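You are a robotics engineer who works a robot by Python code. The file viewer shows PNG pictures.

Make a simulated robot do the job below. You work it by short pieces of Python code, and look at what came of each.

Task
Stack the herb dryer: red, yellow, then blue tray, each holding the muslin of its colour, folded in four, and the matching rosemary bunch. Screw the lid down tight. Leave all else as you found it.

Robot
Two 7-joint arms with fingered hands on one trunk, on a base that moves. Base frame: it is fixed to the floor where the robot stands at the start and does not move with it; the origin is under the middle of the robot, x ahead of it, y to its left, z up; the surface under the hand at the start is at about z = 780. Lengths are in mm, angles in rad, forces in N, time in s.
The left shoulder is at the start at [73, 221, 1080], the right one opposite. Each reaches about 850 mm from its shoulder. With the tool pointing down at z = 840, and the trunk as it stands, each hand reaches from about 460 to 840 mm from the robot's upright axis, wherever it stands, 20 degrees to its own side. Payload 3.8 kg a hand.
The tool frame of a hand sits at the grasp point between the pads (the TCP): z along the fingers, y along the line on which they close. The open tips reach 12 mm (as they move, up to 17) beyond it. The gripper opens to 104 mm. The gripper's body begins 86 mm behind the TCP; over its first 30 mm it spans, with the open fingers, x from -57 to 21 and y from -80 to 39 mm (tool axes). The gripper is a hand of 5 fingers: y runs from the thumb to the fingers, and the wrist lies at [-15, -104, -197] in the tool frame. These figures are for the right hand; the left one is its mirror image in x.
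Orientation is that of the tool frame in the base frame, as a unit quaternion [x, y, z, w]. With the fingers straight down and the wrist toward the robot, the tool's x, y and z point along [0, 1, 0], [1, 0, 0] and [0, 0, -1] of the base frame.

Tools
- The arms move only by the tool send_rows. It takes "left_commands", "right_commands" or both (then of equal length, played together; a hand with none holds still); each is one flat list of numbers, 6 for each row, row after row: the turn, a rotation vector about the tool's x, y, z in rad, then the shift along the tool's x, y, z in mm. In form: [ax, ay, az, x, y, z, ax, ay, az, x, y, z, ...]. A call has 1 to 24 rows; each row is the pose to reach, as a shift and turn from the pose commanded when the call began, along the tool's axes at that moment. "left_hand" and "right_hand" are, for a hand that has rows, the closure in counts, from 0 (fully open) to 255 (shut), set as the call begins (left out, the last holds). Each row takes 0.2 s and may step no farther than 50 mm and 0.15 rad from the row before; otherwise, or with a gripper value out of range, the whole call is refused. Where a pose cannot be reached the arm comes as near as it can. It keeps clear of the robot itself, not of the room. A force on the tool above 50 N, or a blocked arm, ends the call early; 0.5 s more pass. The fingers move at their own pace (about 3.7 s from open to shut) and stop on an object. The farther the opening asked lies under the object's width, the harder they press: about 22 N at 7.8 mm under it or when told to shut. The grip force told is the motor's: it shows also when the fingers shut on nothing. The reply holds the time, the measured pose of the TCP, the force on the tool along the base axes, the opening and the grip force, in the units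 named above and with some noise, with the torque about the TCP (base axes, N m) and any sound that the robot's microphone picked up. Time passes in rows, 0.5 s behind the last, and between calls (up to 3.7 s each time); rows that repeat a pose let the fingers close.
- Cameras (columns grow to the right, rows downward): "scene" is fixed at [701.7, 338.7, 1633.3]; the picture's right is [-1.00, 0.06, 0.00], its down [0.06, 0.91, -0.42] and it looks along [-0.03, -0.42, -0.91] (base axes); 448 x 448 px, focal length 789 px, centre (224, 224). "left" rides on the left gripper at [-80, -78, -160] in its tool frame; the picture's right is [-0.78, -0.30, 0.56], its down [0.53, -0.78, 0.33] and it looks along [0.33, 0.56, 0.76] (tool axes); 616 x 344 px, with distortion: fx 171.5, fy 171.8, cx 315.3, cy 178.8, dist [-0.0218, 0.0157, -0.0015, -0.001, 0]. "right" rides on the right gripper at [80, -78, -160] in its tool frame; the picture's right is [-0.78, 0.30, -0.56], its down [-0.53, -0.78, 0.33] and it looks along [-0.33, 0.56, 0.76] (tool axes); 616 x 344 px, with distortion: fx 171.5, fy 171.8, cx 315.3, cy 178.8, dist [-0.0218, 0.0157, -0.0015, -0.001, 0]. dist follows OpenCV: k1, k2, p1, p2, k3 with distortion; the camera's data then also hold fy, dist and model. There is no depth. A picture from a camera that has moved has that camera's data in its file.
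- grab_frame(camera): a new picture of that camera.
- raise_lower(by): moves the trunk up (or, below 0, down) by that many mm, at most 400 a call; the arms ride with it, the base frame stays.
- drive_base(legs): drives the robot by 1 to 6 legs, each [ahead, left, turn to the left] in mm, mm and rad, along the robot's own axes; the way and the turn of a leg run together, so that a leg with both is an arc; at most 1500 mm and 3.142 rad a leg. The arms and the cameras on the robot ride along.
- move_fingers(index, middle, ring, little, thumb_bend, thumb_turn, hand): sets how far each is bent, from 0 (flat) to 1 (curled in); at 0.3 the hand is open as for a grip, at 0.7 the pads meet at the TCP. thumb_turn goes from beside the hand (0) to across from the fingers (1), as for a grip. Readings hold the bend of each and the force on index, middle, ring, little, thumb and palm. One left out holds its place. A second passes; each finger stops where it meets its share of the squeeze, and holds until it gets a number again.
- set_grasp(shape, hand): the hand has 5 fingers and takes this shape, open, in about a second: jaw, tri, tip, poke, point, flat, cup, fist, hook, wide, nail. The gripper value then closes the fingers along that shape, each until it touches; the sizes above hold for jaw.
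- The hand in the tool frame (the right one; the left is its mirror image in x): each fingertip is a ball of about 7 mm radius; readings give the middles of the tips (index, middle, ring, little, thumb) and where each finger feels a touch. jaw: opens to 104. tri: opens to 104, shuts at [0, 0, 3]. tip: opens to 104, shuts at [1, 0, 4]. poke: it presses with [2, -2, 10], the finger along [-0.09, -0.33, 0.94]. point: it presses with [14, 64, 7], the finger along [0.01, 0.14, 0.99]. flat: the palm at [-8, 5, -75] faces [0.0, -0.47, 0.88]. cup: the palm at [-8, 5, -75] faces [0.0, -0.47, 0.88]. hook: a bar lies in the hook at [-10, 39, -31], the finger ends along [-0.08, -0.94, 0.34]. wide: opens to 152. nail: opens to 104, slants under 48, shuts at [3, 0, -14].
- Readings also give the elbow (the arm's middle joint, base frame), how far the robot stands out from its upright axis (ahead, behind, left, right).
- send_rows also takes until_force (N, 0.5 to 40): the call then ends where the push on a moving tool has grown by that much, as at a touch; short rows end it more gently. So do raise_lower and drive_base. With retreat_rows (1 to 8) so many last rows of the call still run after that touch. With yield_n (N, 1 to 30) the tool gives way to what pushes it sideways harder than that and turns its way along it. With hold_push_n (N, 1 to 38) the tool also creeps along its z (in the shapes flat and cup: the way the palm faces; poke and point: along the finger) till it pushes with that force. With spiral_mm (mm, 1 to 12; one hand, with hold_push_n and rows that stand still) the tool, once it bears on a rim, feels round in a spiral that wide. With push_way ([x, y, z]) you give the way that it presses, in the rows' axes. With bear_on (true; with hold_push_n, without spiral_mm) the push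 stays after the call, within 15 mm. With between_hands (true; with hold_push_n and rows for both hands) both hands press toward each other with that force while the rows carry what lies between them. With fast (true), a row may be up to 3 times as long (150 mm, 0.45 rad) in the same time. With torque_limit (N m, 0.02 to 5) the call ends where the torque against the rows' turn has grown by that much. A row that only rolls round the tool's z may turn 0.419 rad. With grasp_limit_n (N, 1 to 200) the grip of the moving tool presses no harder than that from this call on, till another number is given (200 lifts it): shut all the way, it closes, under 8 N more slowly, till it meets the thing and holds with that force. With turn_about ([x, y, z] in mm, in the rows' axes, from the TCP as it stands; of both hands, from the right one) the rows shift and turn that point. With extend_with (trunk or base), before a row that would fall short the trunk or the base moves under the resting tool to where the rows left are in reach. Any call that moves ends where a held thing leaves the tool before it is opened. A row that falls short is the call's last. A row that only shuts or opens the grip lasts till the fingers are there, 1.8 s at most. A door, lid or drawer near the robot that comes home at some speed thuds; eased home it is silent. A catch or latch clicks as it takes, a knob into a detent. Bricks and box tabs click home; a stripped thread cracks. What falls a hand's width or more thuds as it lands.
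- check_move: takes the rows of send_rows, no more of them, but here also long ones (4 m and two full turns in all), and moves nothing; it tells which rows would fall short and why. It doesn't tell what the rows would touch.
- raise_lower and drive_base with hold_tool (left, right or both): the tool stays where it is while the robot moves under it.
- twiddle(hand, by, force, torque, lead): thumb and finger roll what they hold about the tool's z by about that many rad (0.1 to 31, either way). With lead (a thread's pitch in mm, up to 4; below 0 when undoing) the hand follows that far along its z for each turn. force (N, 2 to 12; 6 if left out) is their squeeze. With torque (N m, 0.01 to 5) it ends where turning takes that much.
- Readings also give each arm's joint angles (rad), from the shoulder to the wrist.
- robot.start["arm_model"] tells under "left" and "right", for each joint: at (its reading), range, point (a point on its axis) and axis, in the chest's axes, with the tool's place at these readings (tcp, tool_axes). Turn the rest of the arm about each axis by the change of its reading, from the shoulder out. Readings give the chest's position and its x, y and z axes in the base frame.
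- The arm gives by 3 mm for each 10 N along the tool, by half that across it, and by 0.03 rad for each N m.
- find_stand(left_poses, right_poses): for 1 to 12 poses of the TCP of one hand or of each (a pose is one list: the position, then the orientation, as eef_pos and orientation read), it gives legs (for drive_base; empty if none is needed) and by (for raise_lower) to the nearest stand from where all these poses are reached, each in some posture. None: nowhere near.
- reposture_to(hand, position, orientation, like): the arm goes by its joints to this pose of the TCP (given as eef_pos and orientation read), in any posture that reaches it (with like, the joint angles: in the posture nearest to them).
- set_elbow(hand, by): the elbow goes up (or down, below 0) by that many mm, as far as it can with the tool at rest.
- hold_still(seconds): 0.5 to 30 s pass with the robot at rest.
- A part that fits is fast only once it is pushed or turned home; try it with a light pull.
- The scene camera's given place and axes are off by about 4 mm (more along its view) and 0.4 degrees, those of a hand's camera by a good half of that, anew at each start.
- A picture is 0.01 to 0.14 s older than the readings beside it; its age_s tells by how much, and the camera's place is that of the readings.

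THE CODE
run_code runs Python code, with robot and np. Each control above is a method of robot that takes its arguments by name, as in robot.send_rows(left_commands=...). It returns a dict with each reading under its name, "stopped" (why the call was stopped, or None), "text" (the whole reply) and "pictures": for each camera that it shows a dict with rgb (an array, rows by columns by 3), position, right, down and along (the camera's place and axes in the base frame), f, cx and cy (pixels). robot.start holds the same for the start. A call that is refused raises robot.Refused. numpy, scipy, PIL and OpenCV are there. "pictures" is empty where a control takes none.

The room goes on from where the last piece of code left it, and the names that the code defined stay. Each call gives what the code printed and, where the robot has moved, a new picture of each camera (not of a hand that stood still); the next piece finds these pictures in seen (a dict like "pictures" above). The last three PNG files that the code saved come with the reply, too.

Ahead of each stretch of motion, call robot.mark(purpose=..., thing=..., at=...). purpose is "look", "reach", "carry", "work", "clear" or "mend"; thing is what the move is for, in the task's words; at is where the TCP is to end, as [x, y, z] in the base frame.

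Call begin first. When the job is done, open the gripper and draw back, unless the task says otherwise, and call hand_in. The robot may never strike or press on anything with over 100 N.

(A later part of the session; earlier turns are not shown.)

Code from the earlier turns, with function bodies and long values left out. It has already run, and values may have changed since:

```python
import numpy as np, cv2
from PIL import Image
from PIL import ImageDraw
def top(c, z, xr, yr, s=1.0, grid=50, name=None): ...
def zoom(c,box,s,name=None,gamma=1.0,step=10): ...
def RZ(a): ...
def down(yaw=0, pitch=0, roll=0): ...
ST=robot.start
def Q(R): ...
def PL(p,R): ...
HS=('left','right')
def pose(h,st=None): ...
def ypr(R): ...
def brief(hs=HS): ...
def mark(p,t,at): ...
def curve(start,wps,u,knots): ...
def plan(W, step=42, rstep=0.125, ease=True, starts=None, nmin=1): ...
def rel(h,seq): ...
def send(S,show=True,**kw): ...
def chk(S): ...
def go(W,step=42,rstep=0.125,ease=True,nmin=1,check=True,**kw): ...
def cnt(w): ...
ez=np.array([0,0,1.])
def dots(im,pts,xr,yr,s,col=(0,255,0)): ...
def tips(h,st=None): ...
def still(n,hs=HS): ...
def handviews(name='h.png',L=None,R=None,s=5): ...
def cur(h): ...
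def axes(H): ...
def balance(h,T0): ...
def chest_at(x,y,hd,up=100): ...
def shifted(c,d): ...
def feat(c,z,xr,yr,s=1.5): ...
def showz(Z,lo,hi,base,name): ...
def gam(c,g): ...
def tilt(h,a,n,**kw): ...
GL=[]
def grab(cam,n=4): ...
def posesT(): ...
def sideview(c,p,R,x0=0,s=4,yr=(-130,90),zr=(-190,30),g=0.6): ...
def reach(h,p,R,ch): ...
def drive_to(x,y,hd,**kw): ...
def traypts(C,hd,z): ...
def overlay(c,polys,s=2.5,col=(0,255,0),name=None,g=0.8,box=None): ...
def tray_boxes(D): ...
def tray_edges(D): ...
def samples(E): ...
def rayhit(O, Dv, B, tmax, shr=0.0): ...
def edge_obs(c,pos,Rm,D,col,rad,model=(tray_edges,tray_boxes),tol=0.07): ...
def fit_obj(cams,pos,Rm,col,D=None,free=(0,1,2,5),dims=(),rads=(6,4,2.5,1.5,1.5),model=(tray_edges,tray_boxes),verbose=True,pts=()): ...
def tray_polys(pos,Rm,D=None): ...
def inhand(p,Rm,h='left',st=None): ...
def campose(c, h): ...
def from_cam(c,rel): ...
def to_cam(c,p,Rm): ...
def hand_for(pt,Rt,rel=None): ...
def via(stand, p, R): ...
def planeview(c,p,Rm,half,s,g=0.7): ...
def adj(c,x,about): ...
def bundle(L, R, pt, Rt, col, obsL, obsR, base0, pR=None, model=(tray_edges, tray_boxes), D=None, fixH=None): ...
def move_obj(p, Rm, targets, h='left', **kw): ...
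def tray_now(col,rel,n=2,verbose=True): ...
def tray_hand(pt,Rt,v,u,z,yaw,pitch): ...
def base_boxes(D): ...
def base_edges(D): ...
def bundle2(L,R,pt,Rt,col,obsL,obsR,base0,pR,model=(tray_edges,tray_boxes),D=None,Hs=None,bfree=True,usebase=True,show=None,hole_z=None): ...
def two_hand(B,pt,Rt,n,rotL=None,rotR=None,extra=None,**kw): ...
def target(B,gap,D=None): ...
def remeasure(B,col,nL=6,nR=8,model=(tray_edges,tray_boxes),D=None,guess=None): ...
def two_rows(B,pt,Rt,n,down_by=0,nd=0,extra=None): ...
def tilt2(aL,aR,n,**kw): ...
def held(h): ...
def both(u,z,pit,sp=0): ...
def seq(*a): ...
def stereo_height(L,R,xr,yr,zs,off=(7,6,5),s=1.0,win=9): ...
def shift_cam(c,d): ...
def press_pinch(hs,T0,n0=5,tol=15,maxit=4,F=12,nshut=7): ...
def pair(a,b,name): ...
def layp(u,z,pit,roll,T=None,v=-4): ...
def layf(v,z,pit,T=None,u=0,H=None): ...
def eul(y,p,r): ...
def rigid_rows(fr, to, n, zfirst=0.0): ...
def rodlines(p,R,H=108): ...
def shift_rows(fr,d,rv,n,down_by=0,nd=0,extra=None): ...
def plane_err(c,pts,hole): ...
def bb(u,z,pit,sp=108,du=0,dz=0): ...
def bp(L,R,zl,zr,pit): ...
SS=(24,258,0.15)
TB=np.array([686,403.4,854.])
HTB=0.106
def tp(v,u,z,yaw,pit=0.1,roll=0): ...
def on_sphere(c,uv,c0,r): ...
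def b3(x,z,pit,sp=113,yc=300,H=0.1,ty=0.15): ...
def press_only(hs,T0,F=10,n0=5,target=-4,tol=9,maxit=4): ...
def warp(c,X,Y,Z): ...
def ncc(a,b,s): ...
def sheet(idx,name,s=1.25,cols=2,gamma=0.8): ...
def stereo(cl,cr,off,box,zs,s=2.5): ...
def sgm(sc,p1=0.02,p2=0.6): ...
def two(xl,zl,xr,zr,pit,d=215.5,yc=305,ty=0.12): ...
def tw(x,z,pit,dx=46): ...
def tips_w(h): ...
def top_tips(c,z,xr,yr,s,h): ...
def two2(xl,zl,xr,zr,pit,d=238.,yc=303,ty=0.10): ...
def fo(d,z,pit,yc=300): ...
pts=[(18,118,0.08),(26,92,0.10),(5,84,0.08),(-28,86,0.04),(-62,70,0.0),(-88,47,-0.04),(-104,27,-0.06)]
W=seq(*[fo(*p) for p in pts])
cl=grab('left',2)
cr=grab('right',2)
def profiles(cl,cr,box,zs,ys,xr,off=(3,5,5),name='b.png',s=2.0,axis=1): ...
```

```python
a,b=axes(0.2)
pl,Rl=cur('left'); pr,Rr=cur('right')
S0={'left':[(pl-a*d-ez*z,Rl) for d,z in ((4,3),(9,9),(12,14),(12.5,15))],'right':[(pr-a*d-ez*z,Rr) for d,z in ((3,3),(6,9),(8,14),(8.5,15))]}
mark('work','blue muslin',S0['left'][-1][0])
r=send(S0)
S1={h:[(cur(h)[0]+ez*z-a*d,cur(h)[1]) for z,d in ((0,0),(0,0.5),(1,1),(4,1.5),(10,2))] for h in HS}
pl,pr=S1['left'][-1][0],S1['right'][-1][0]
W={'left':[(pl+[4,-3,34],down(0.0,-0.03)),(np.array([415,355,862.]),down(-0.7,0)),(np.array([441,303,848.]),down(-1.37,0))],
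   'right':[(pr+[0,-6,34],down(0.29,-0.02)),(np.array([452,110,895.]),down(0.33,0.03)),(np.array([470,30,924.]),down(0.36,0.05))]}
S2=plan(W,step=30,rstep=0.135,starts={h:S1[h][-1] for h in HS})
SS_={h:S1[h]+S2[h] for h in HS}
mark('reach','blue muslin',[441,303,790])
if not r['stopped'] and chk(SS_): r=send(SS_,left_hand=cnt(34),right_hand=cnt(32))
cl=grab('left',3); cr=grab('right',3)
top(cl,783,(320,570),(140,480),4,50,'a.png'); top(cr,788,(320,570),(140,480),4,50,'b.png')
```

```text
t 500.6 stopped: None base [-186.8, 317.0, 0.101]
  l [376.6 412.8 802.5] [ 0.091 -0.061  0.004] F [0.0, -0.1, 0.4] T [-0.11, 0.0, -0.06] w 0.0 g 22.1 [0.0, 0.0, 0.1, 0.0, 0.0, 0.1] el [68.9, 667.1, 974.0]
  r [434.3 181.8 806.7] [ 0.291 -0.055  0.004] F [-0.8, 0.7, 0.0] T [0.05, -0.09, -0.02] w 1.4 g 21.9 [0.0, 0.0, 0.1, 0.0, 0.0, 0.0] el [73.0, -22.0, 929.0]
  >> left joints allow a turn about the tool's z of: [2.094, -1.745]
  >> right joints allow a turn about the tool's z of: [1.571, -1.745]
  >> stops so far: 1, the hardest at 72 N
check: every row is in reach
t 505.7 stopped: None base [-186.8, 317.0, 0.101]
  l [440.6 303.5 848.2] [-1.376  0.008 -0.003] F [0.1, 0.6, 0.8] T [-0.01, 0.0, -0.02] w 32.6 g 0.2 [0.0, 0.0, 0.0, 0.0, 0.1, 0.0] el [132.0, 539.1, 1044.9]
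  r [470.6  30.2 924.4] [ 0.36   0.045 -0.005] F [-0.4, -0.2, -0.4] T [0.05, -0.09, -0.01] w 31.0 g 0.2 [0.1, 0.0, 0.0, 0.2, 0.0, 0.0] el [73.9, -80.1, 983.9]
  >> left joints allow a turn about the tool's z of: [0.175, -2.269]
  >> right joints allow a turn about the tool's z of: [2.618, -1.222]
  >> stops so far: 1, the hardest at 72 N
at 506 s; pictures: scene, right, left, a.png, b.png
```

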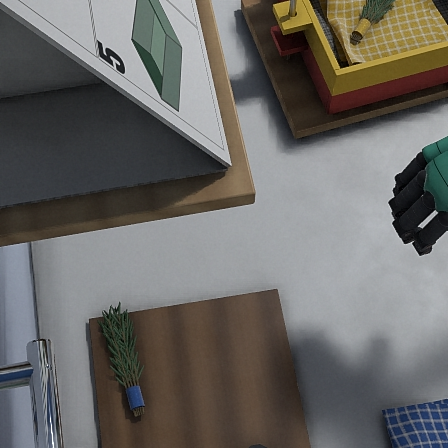

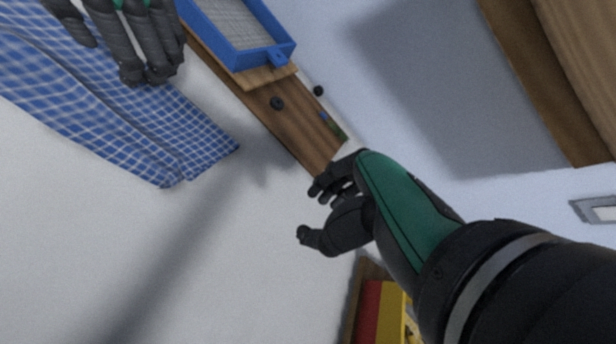

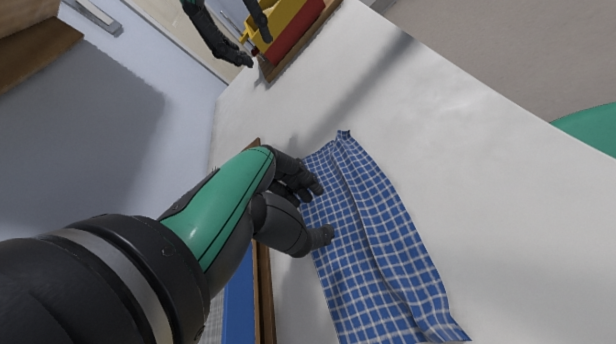

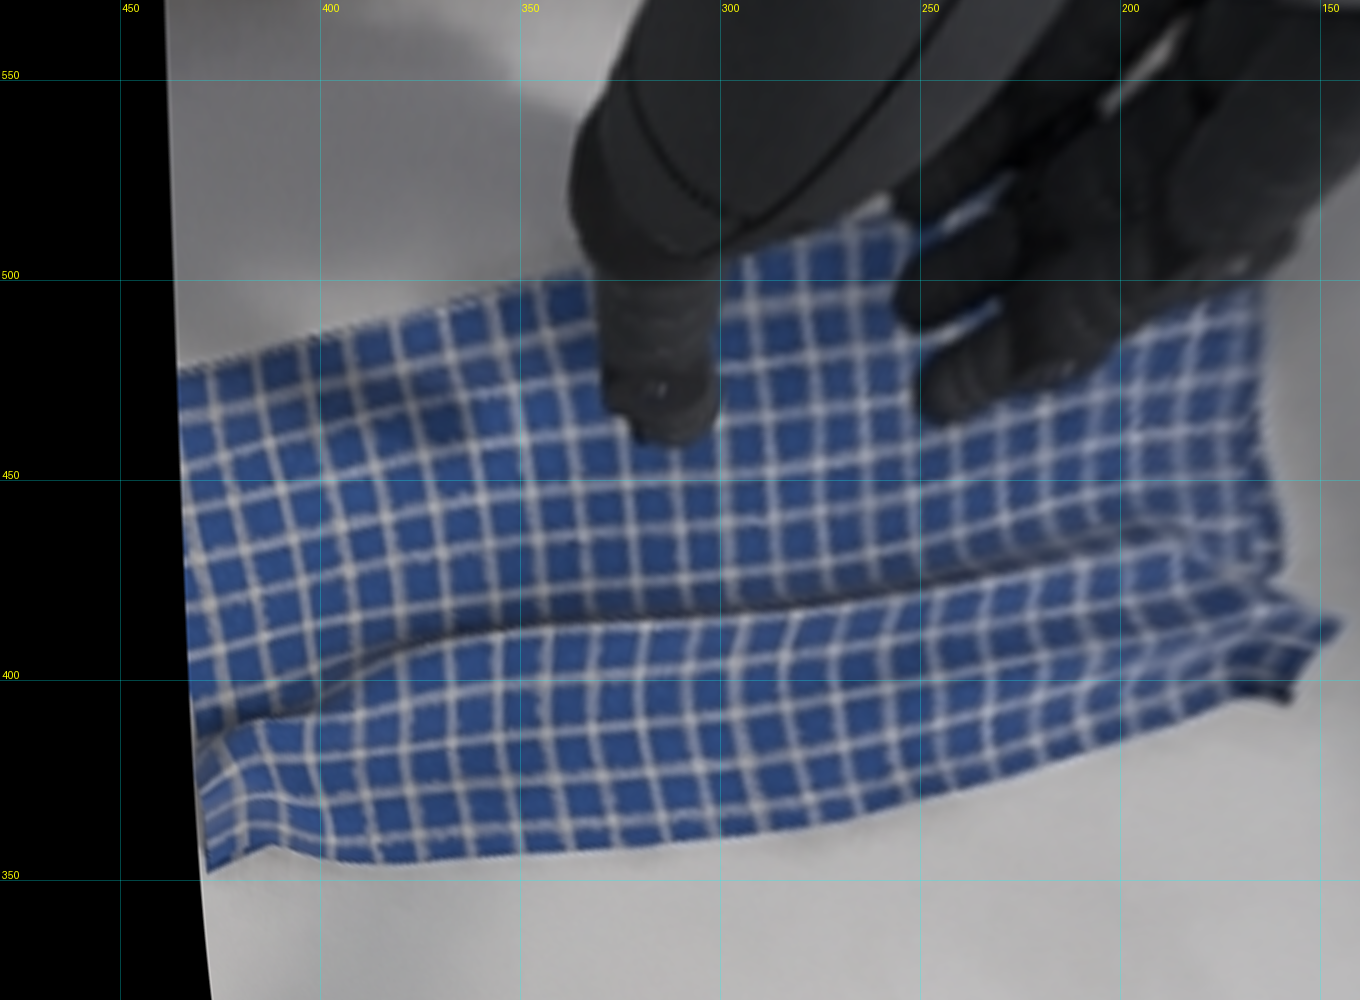

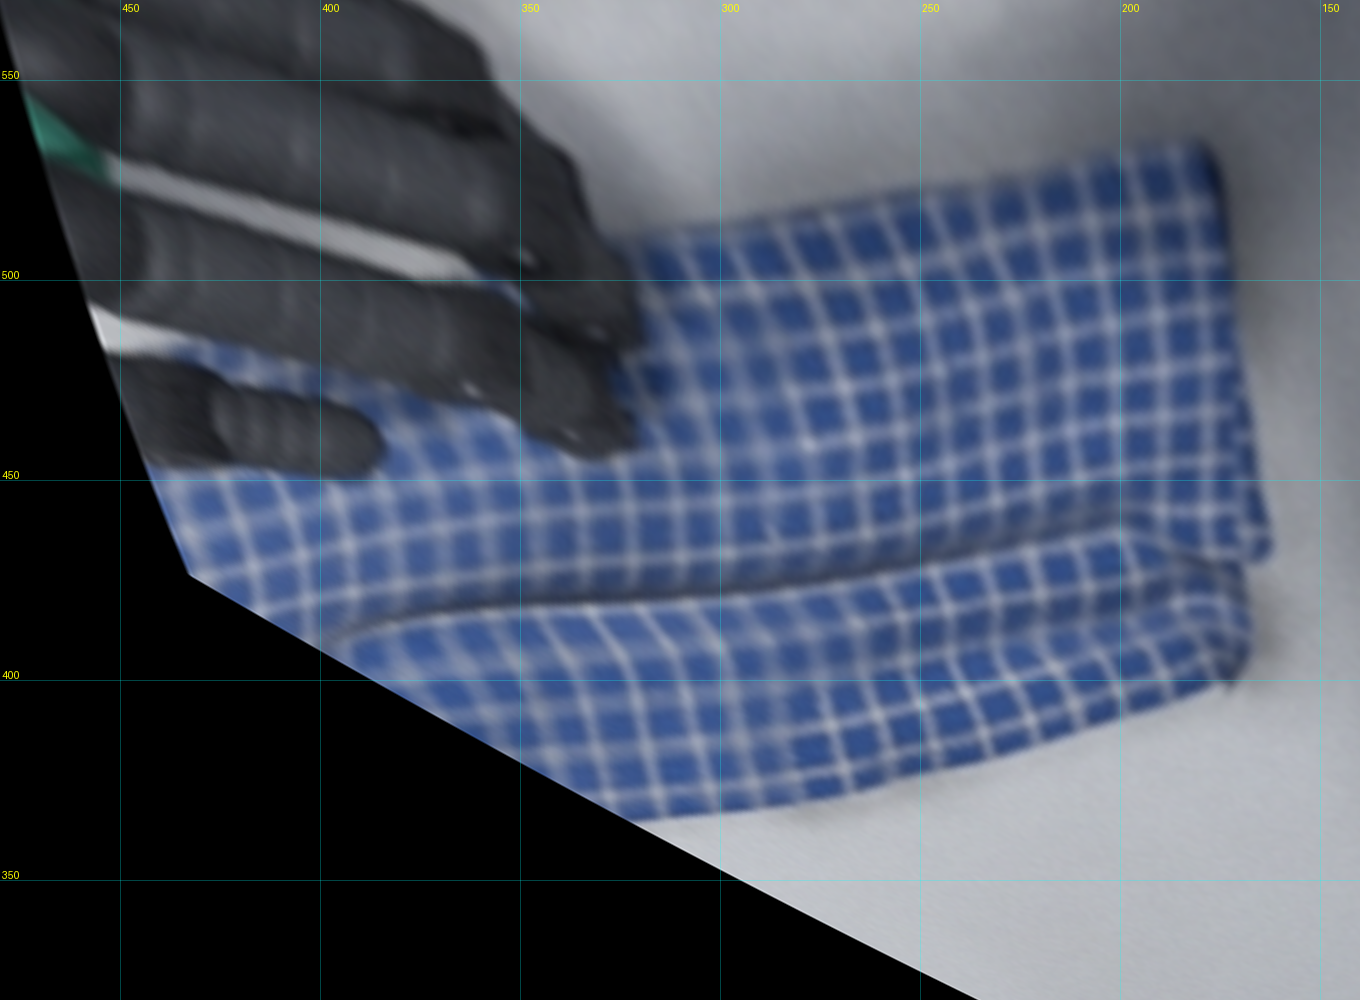

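```python
mark('reach','blue muslin',[441,300,790])
r=go({'left':[(np.array([441.,300,796]),down(-1.40,0))]},step=16)
T0={'left':np.array(ST['left_torque'])}
o=press_only(('left',),T0,F=12,n0=5,target=-2,tol=12)
if o:
    r=o[0](o[1],8,left_hand=255); brief(('left',)); print(ST['left_fingertips'])
    if not r['stopped']:
        mark('work','blue muslin',[441,300,845])
        r=send({'left':[(pose('left')[0]+ez*z,pose('left')[1]) for z in (5,14,28,45,56)]})
        print(held('left'),ST['left_fingertips'])
cl=grab('left',2); cr=grab('right',2)
zoom(cl,(250,100,500,344),4.5,'b.png',0.7,50); zoom(cr,(0,0,280,220),4.5,'c.png',0.7,50)
```

```text
check: every row is in reach
t 507.2 stopped: None base [-186.8, 317.0, 0.101]
  l [441.5 299.5 796.2] [-1.397 -0.002  0.002] F [-0.3, 0.6, 0.8] T [-0.02, -0.06, 0.0] w 32.6 g 0.0 [0.1, 0.0, 0.1, 0.0, 0.0, 0.0] el [132.0, 516.0, 1047.9]
  >> left joints allow a turn about the tool's z of: [0.0, -2.269]
  >> stops so far: 1, the hardest at 72 N
bal {'left': -1.5} Fz {'left': 12.2} pitch {'left': 0.005} z {'left': 790.2}
STOP stopped in row 6 (left hand): the force on the tool passed its limit at 63 N (the readings are from after the stop); the commanded pose is now the measured one
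t 512.3 stopped: stopped in row 6 (left hand): the force on the tool passed its limit at 63 N (the readings are from after the stop); the commanded pose is now the measured one base [-186.7, 317.0, 0.101]
  l [443.3 299.  791.5] [-1.399  0.005  0.008] F [0.4, 1.0, 3.6] T [-0.04, -0.04, -0.02] w 0.0 g 22.3 [0.1, 0.0, 0.0, 0.1, 0.0, 0.1] el [130.9, 510.0, 1046.9]
  >> left joints allow a turn about the tool's z of: [0.0, -2.269]
  >> stops so far: 2, the hardest at 72 N
  >> stopped in row 6 (left hand): the force on the tool passed its limit at 63 N (the readings are from after the stop); the commanded pose is now the measured one
[[-3.8, 5.6, 3.6], [12.2, 3.6, 5.4], [27.2, 0.1, 1.6], [42.9, 1.6, -11.6], [1.9, -8.3, 4.9]]
at 512 s; hardest force stop 63 N; pictures: scene, left, b.png, c.png
```

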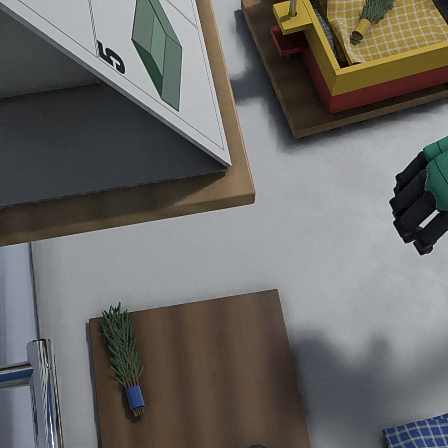

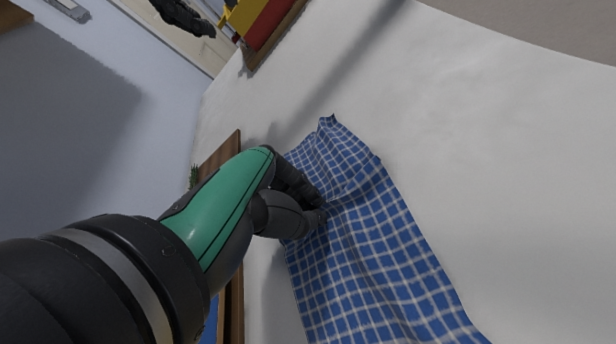

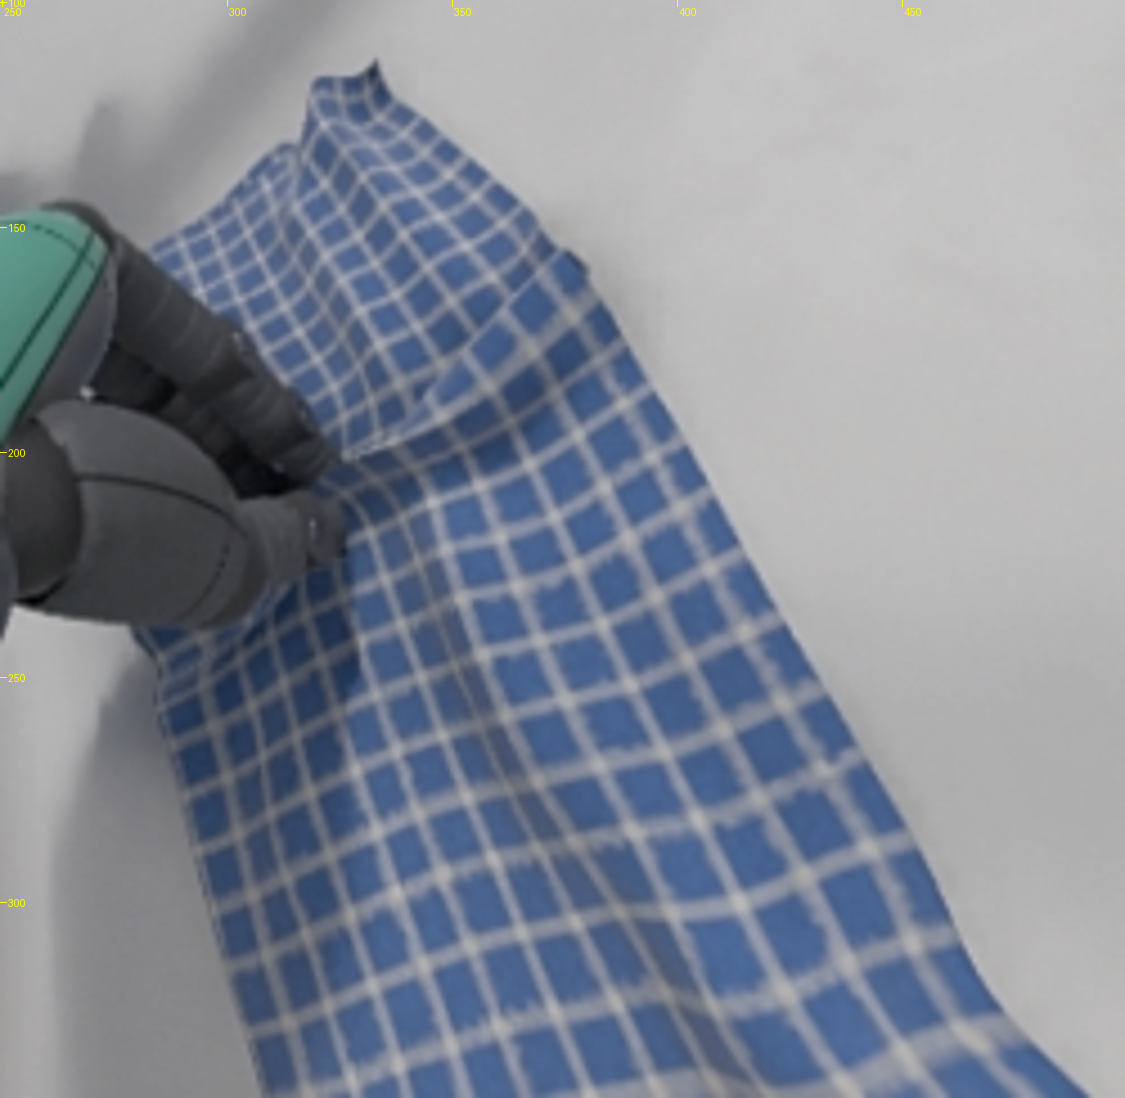

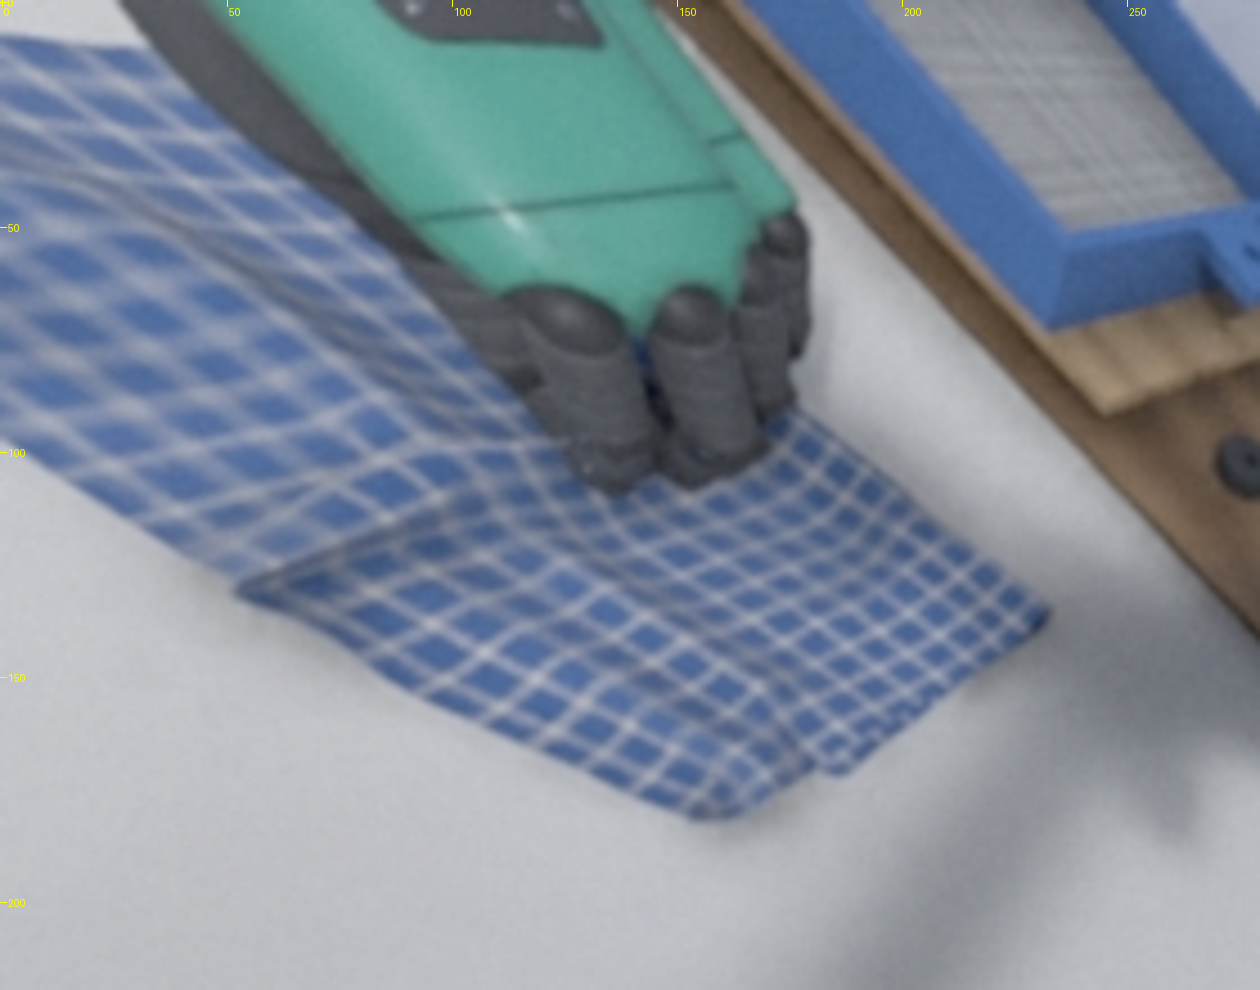

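```python
mark('work','blue muslin',[443,299,865])
p,Rm=pose('left')
r=send({'left':[(p+ez*z,down(-1.40,0)) for z in (4,12,24,40,58,72)]})
print(held('left'),ST['left_fingertips'])
cl=grab('left',2); cr=grab('right',2)
zoom(cl,(250,100,500,344),4.5,'b.png',0.7,50); zoom(cr,(0,0,280,220),4.5,'c.png',0.7,50)
```

```text
t 513.9 stopped: None base [-186.8, 317.0, 0.101]
  l [442.8 298.8 862.3] [-1.399  0.002 -0.002] F [0.1, 0.8, 0.5] T [-0.05, -0.01, -0.02] w 0.0 g 22.0 [0.1, 0.0, 0.0, 0.0, 0.1, 0.1] el [140.0, 539.0, 1078.2]
  >> left joints allow a turn about the tool's z of: [0.0, -2.269]
  >> stops so far: 2, the hardest at 72 N
True [[-2.7, 5.3, 3.6], [13.6, 5.0, 4.7], [27.2, 0.1, 1.6], [42.9, 1.6, -11.6], [1.9, -8.3, 4.9]]
at 514 s; pictures: scene, left, b.png, c.png
```

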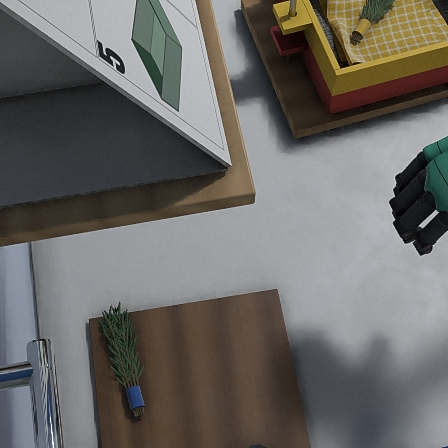

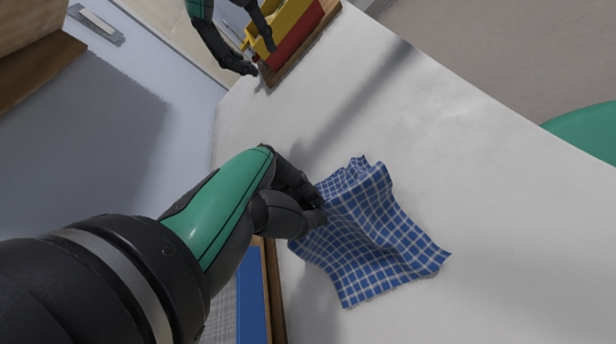

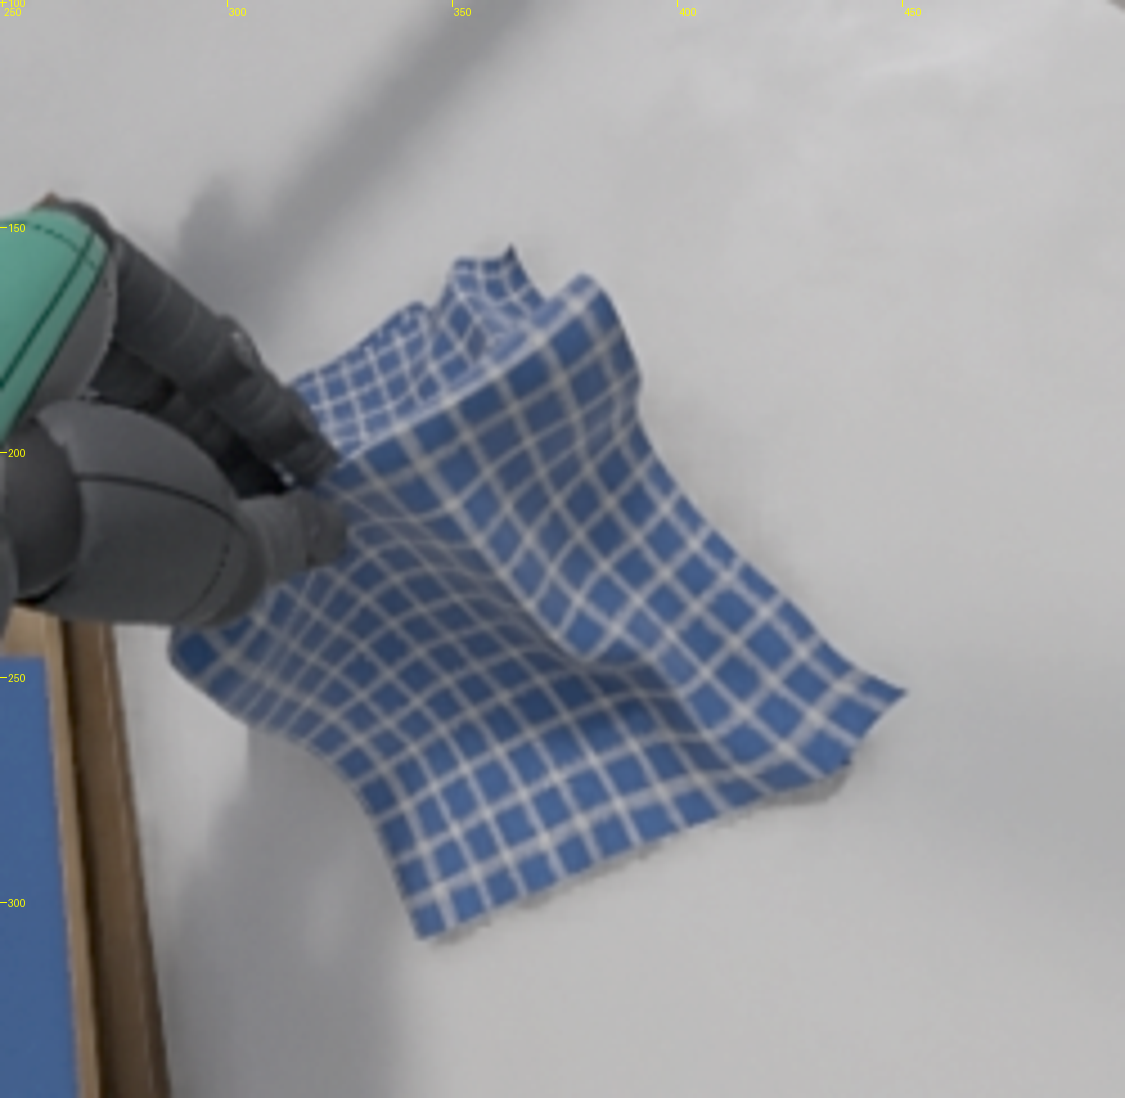

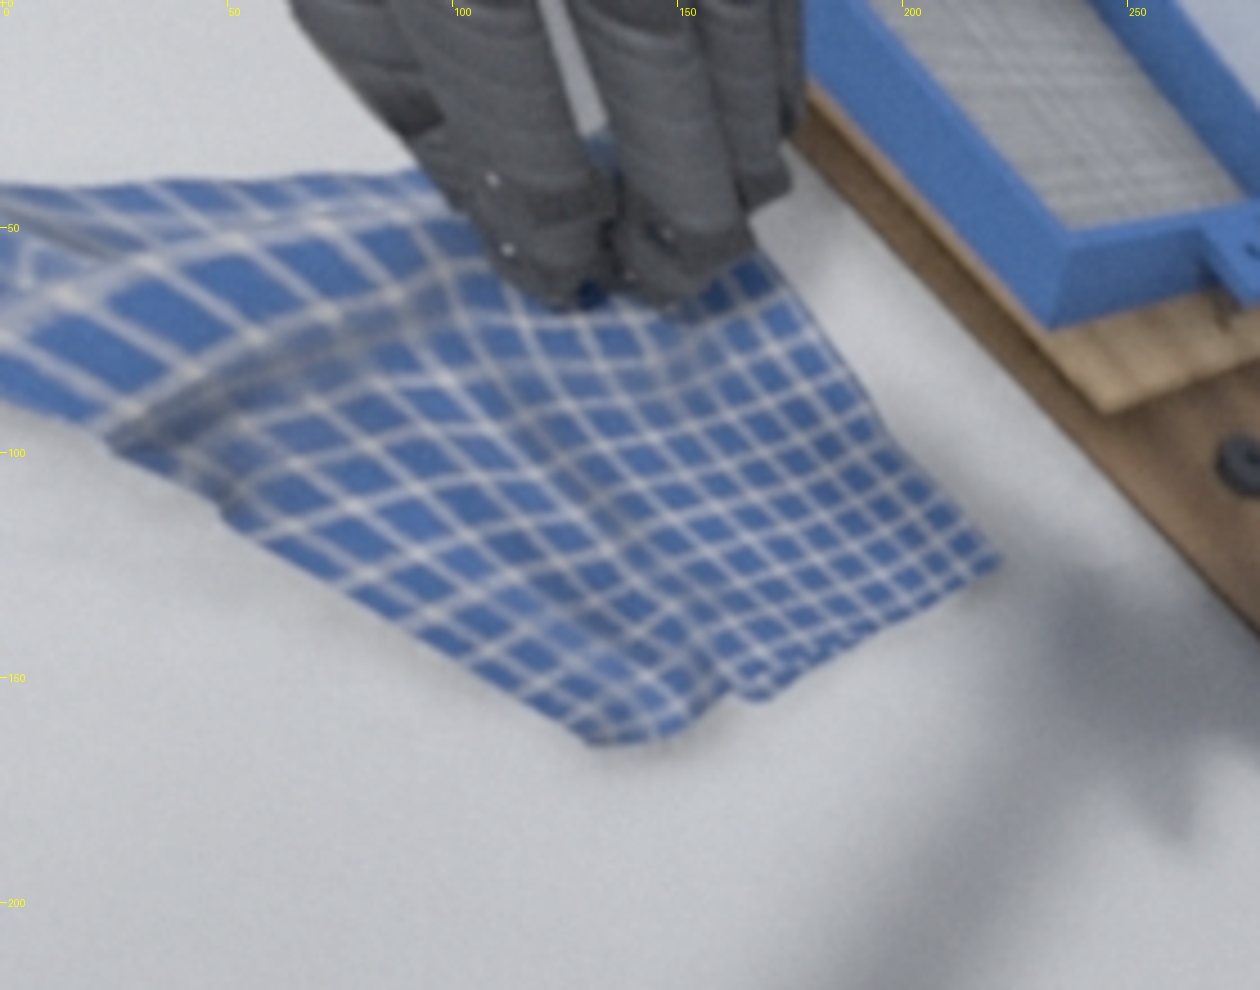

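```python
pl,Rl=via(SS,*layf(-180,102,0.1,T=TB,H=HTB,u=12)); pr,Rr=via(SS,np.array([690.,138,905]),down(0.15,0.1))
print(pl,ypr(Rl),pr,ypr(Rr))
W={'left':[(np.array([440.,302,915]),down(-1.38,0.0)),(np.array([415.,330,955]),down(-1.05,0.03)),(np.array([350.,385,960]),down(-0.45,0.07)),(pl,Rl)],
   'right':[(np.array([470.,32,924]),down(0.34,0.05)),(np.array([472.,50,922]),down(0.3,0.06)),(np.array([474.,105,914]),down(0.2,0.08)),(pr,Rr)]}
mark('carry','blue muslin',layf(55,-8,0.1,T=TB,H=HTB,u=12)[0])
r=go(W,step=24,rstep=0.11)
print(held('left'))
cl=grab('left',2); cr=grab('right',2)
zoom(cl,(250,150,470,330),5,'b.png',0.7,50); zoom(cr,(0,0,300,250),4,'c.png',0.7,50)
```

```text
[301.13587848 431.52652744 956.        ] [0.057 0.1   0.   ] [472.52297966 164.52308865 905.        ] [0.101 0.1   0.   ]
check: every row is in reach
t 518.1 stopped: None base [-186.8, 317.0, 0.101]
  l [300.9 431.9 956.9] [0.051 0.099 0.003] F [0.2, 0.4, 0.5] T [-0.04, 0.06, -0.07] w 0.0 g 21.9 [0.0, 0.0, 0.0, 0.0, 0.1, 0.1] el [60.0, 748.0, 1140.2]
  r [472.4 164.8 905.1] [ 0.101  0.096 -0.002] F [-0.7, 0.1, -0.2] T [-0.01, -0.11, -0.03] w 31.0 g 0.0 [0.0, 0.0, 0.0, 0.0, 0.1, 0.0] el [97.1, -18.0, 952.0]
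  >> left joints allow a turn about the tool's z of: [4.014, -1.745]
  >> right joints allow a turn about the tool's z of: [2.094, -1.92]
  >> stops so far: 2, the hardest at 72 N
True
at 519 s; pictures: scene, right, left, b.png, c.png
```

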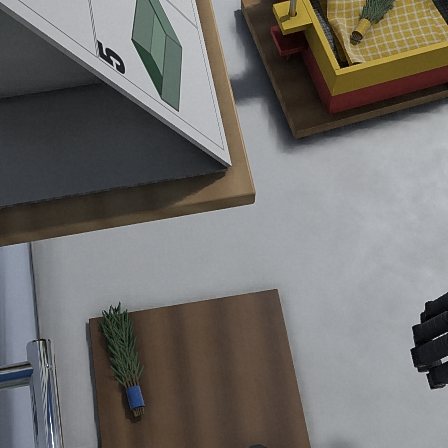

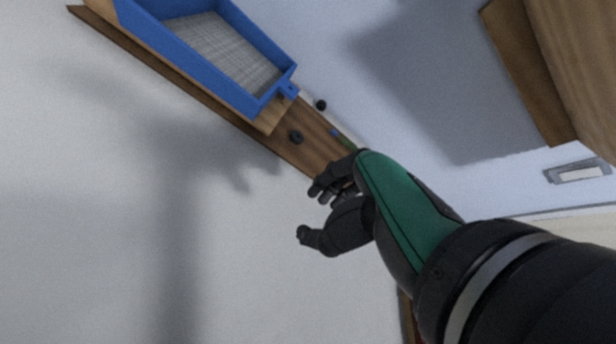

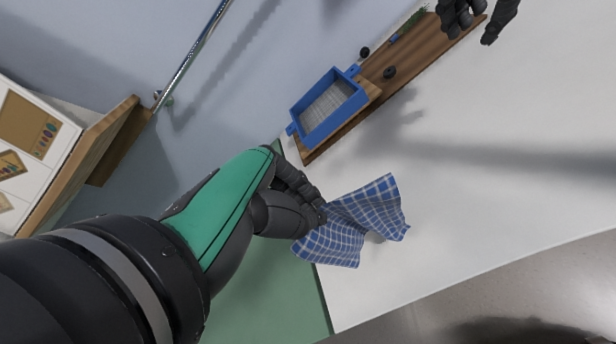

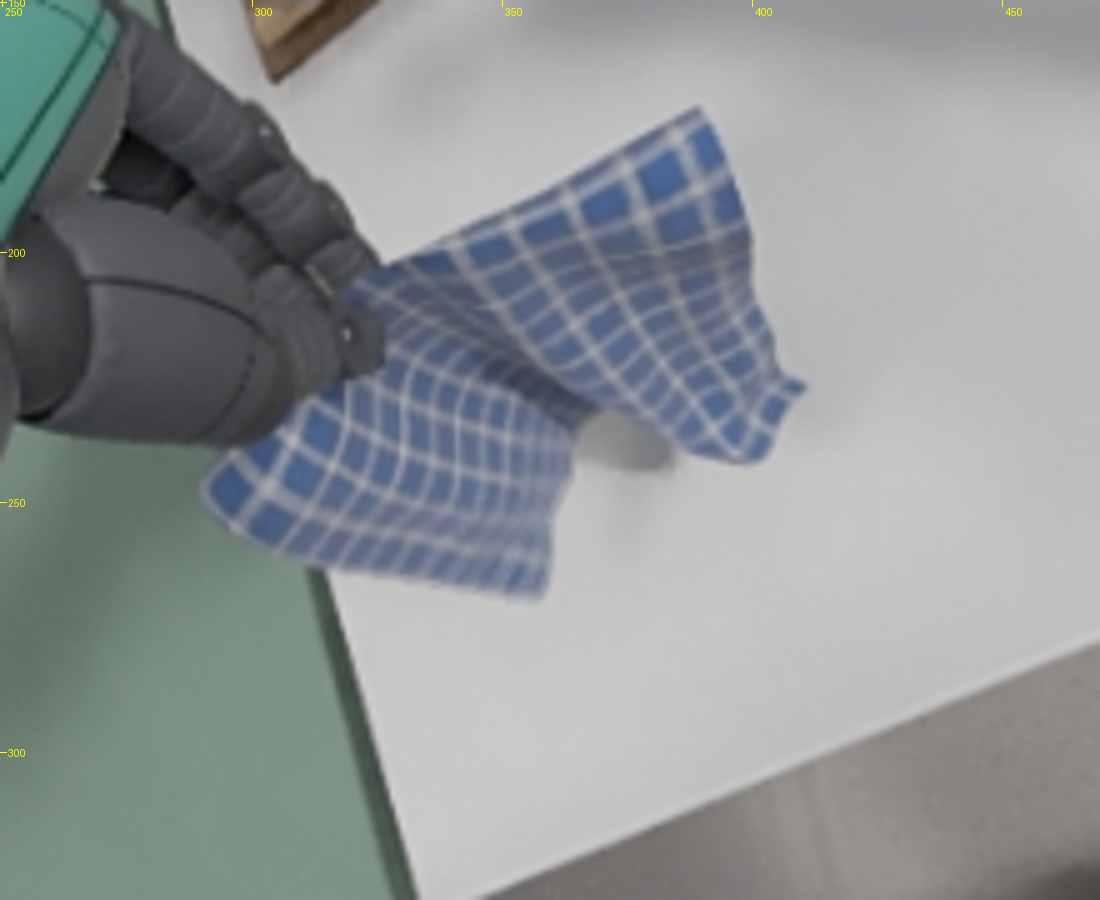

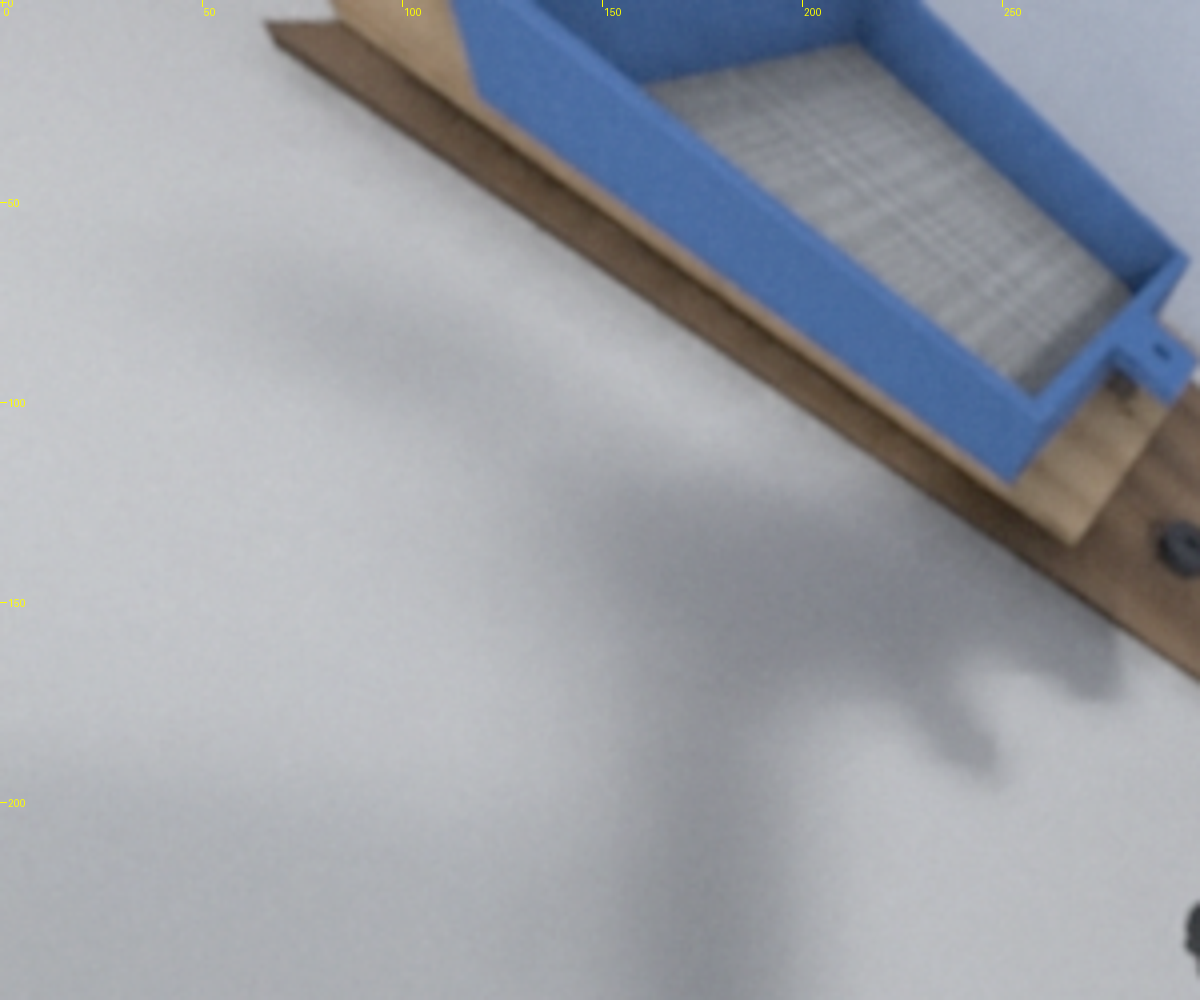

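```python
ims=[zoom(GL[86],(250,150,470,330),3,None,0.7,50),zoom(GL[89],(230,150,450,330),3,None,0.7,50),zoom(GL[91],(230,164,450,344),3,None,0.7,50),zoom(GL[165],(250,150,470,330),3,None,0.7,50)]
im=Image.new('RGB',(1320,1080))
for k,x in enumerate(ims): im.paste(x,((k%2)*660,(k//2)*540))
im.save('a.png')
```

```text
at 519 s; pictures: a.png
```

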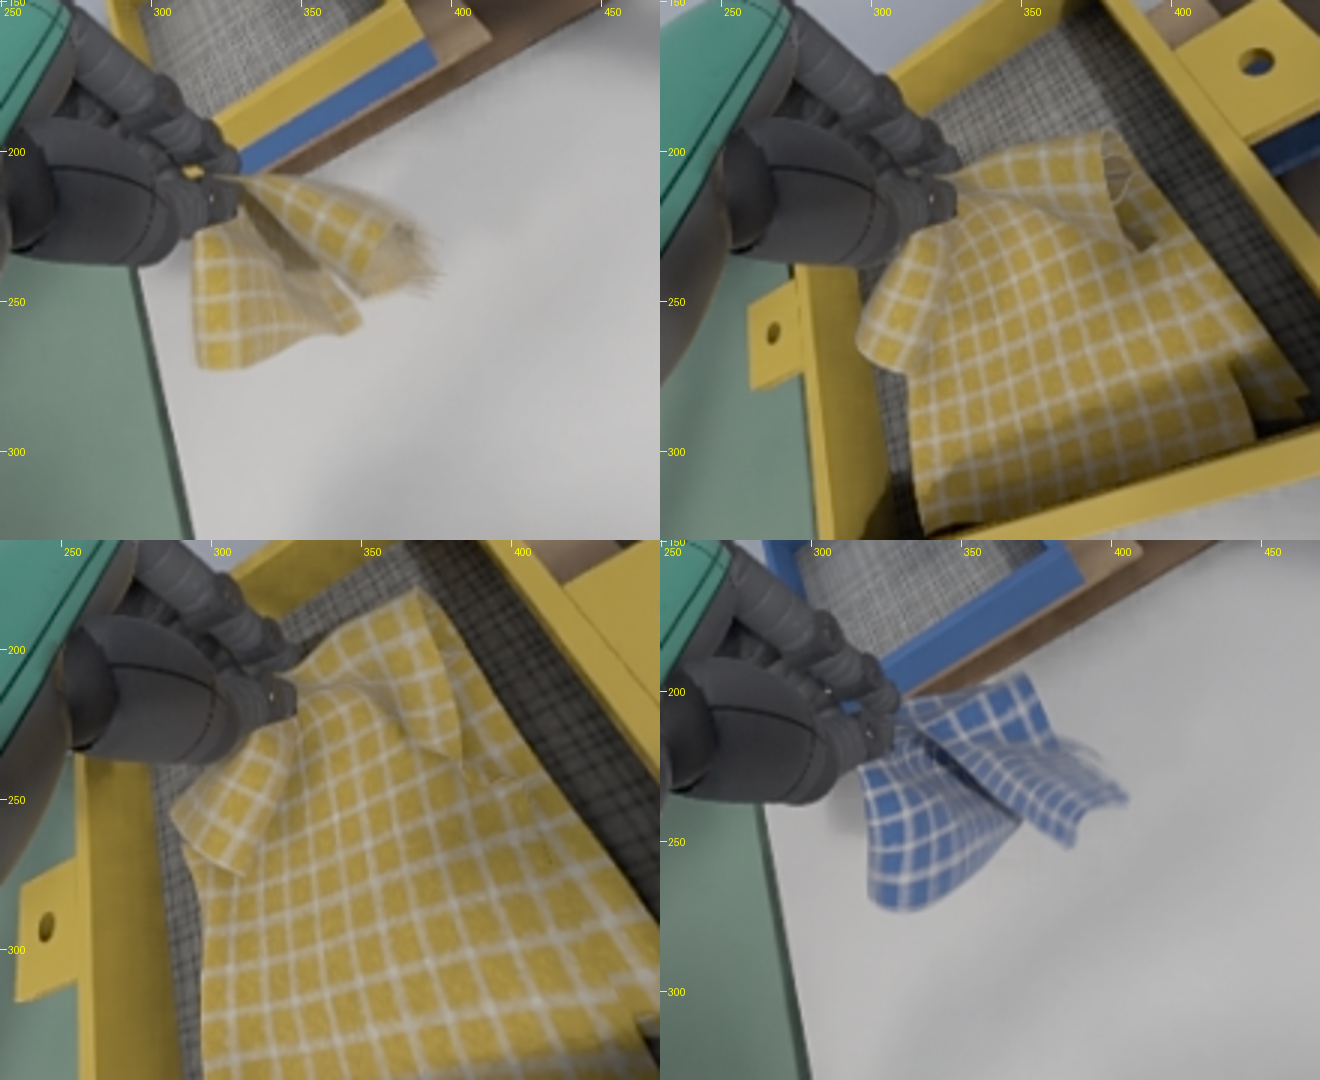

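```python
ch=chest_at(*SS,40)
print(reach('left',*layf(55,-8,0.1,T=TB,H=HTB,u=12),ch),reach('right',[790,148,807],down(0.15,0.0),ch),reach('right',[790,148,807],down(0.15,0.15),ch))
mark('carry','blue muslin',layf(55,-8,0.1,T=TB,H=HTB,u=12)[0])
r=drive_to(*SS)
cl=grab('left',2); cr=grab('right',2)
pT,RT,_=fit_obj([cl],TB,RZ(HTB),'blue',free=(0,1,2,5),rads=(6,4,2.5,1.5,1.5))
zoom(cl,(200,60,500,330),4,'b.png',0.7,50); top(cr,799,(600,900),(20,320),3.5,50,'c.png')
print(held('left'))
```

```text
577 591 567
t 522.1 stopped: None base [21.5, 257.4, 0.147]
  l [505.7 396.9 956.7] [0.11  0.101 0.002] F [-0.4, 0.8, 0.6] T [-0.1, 0.01, -0.1] w 0.0 g 21.8 [0.0, 0.0, 0.0, 0.1, 0.0, 0.1] el [250.0, 699.0, 1140.0]
  r [690.1 139.1 905.8] [ 0.152  0.099 -0.002] F [-0.3, 0.0, 0.0] T [0.01, -0.04, -0.02] w 31.0 g 0.1 [0.1, 0.1, 0.1, 0.1, 0.1, 0.1] el [325.0, -63.0, 952.0]
  >> stops so far: 2, the hardest at 72 N
fit [686.  404.9 849.7] ypr [0.1131 0.     0.    ] n [115] mad 0.13 {}
True
at 523 s; pictures: scene, right, left, b.png, c.png
```

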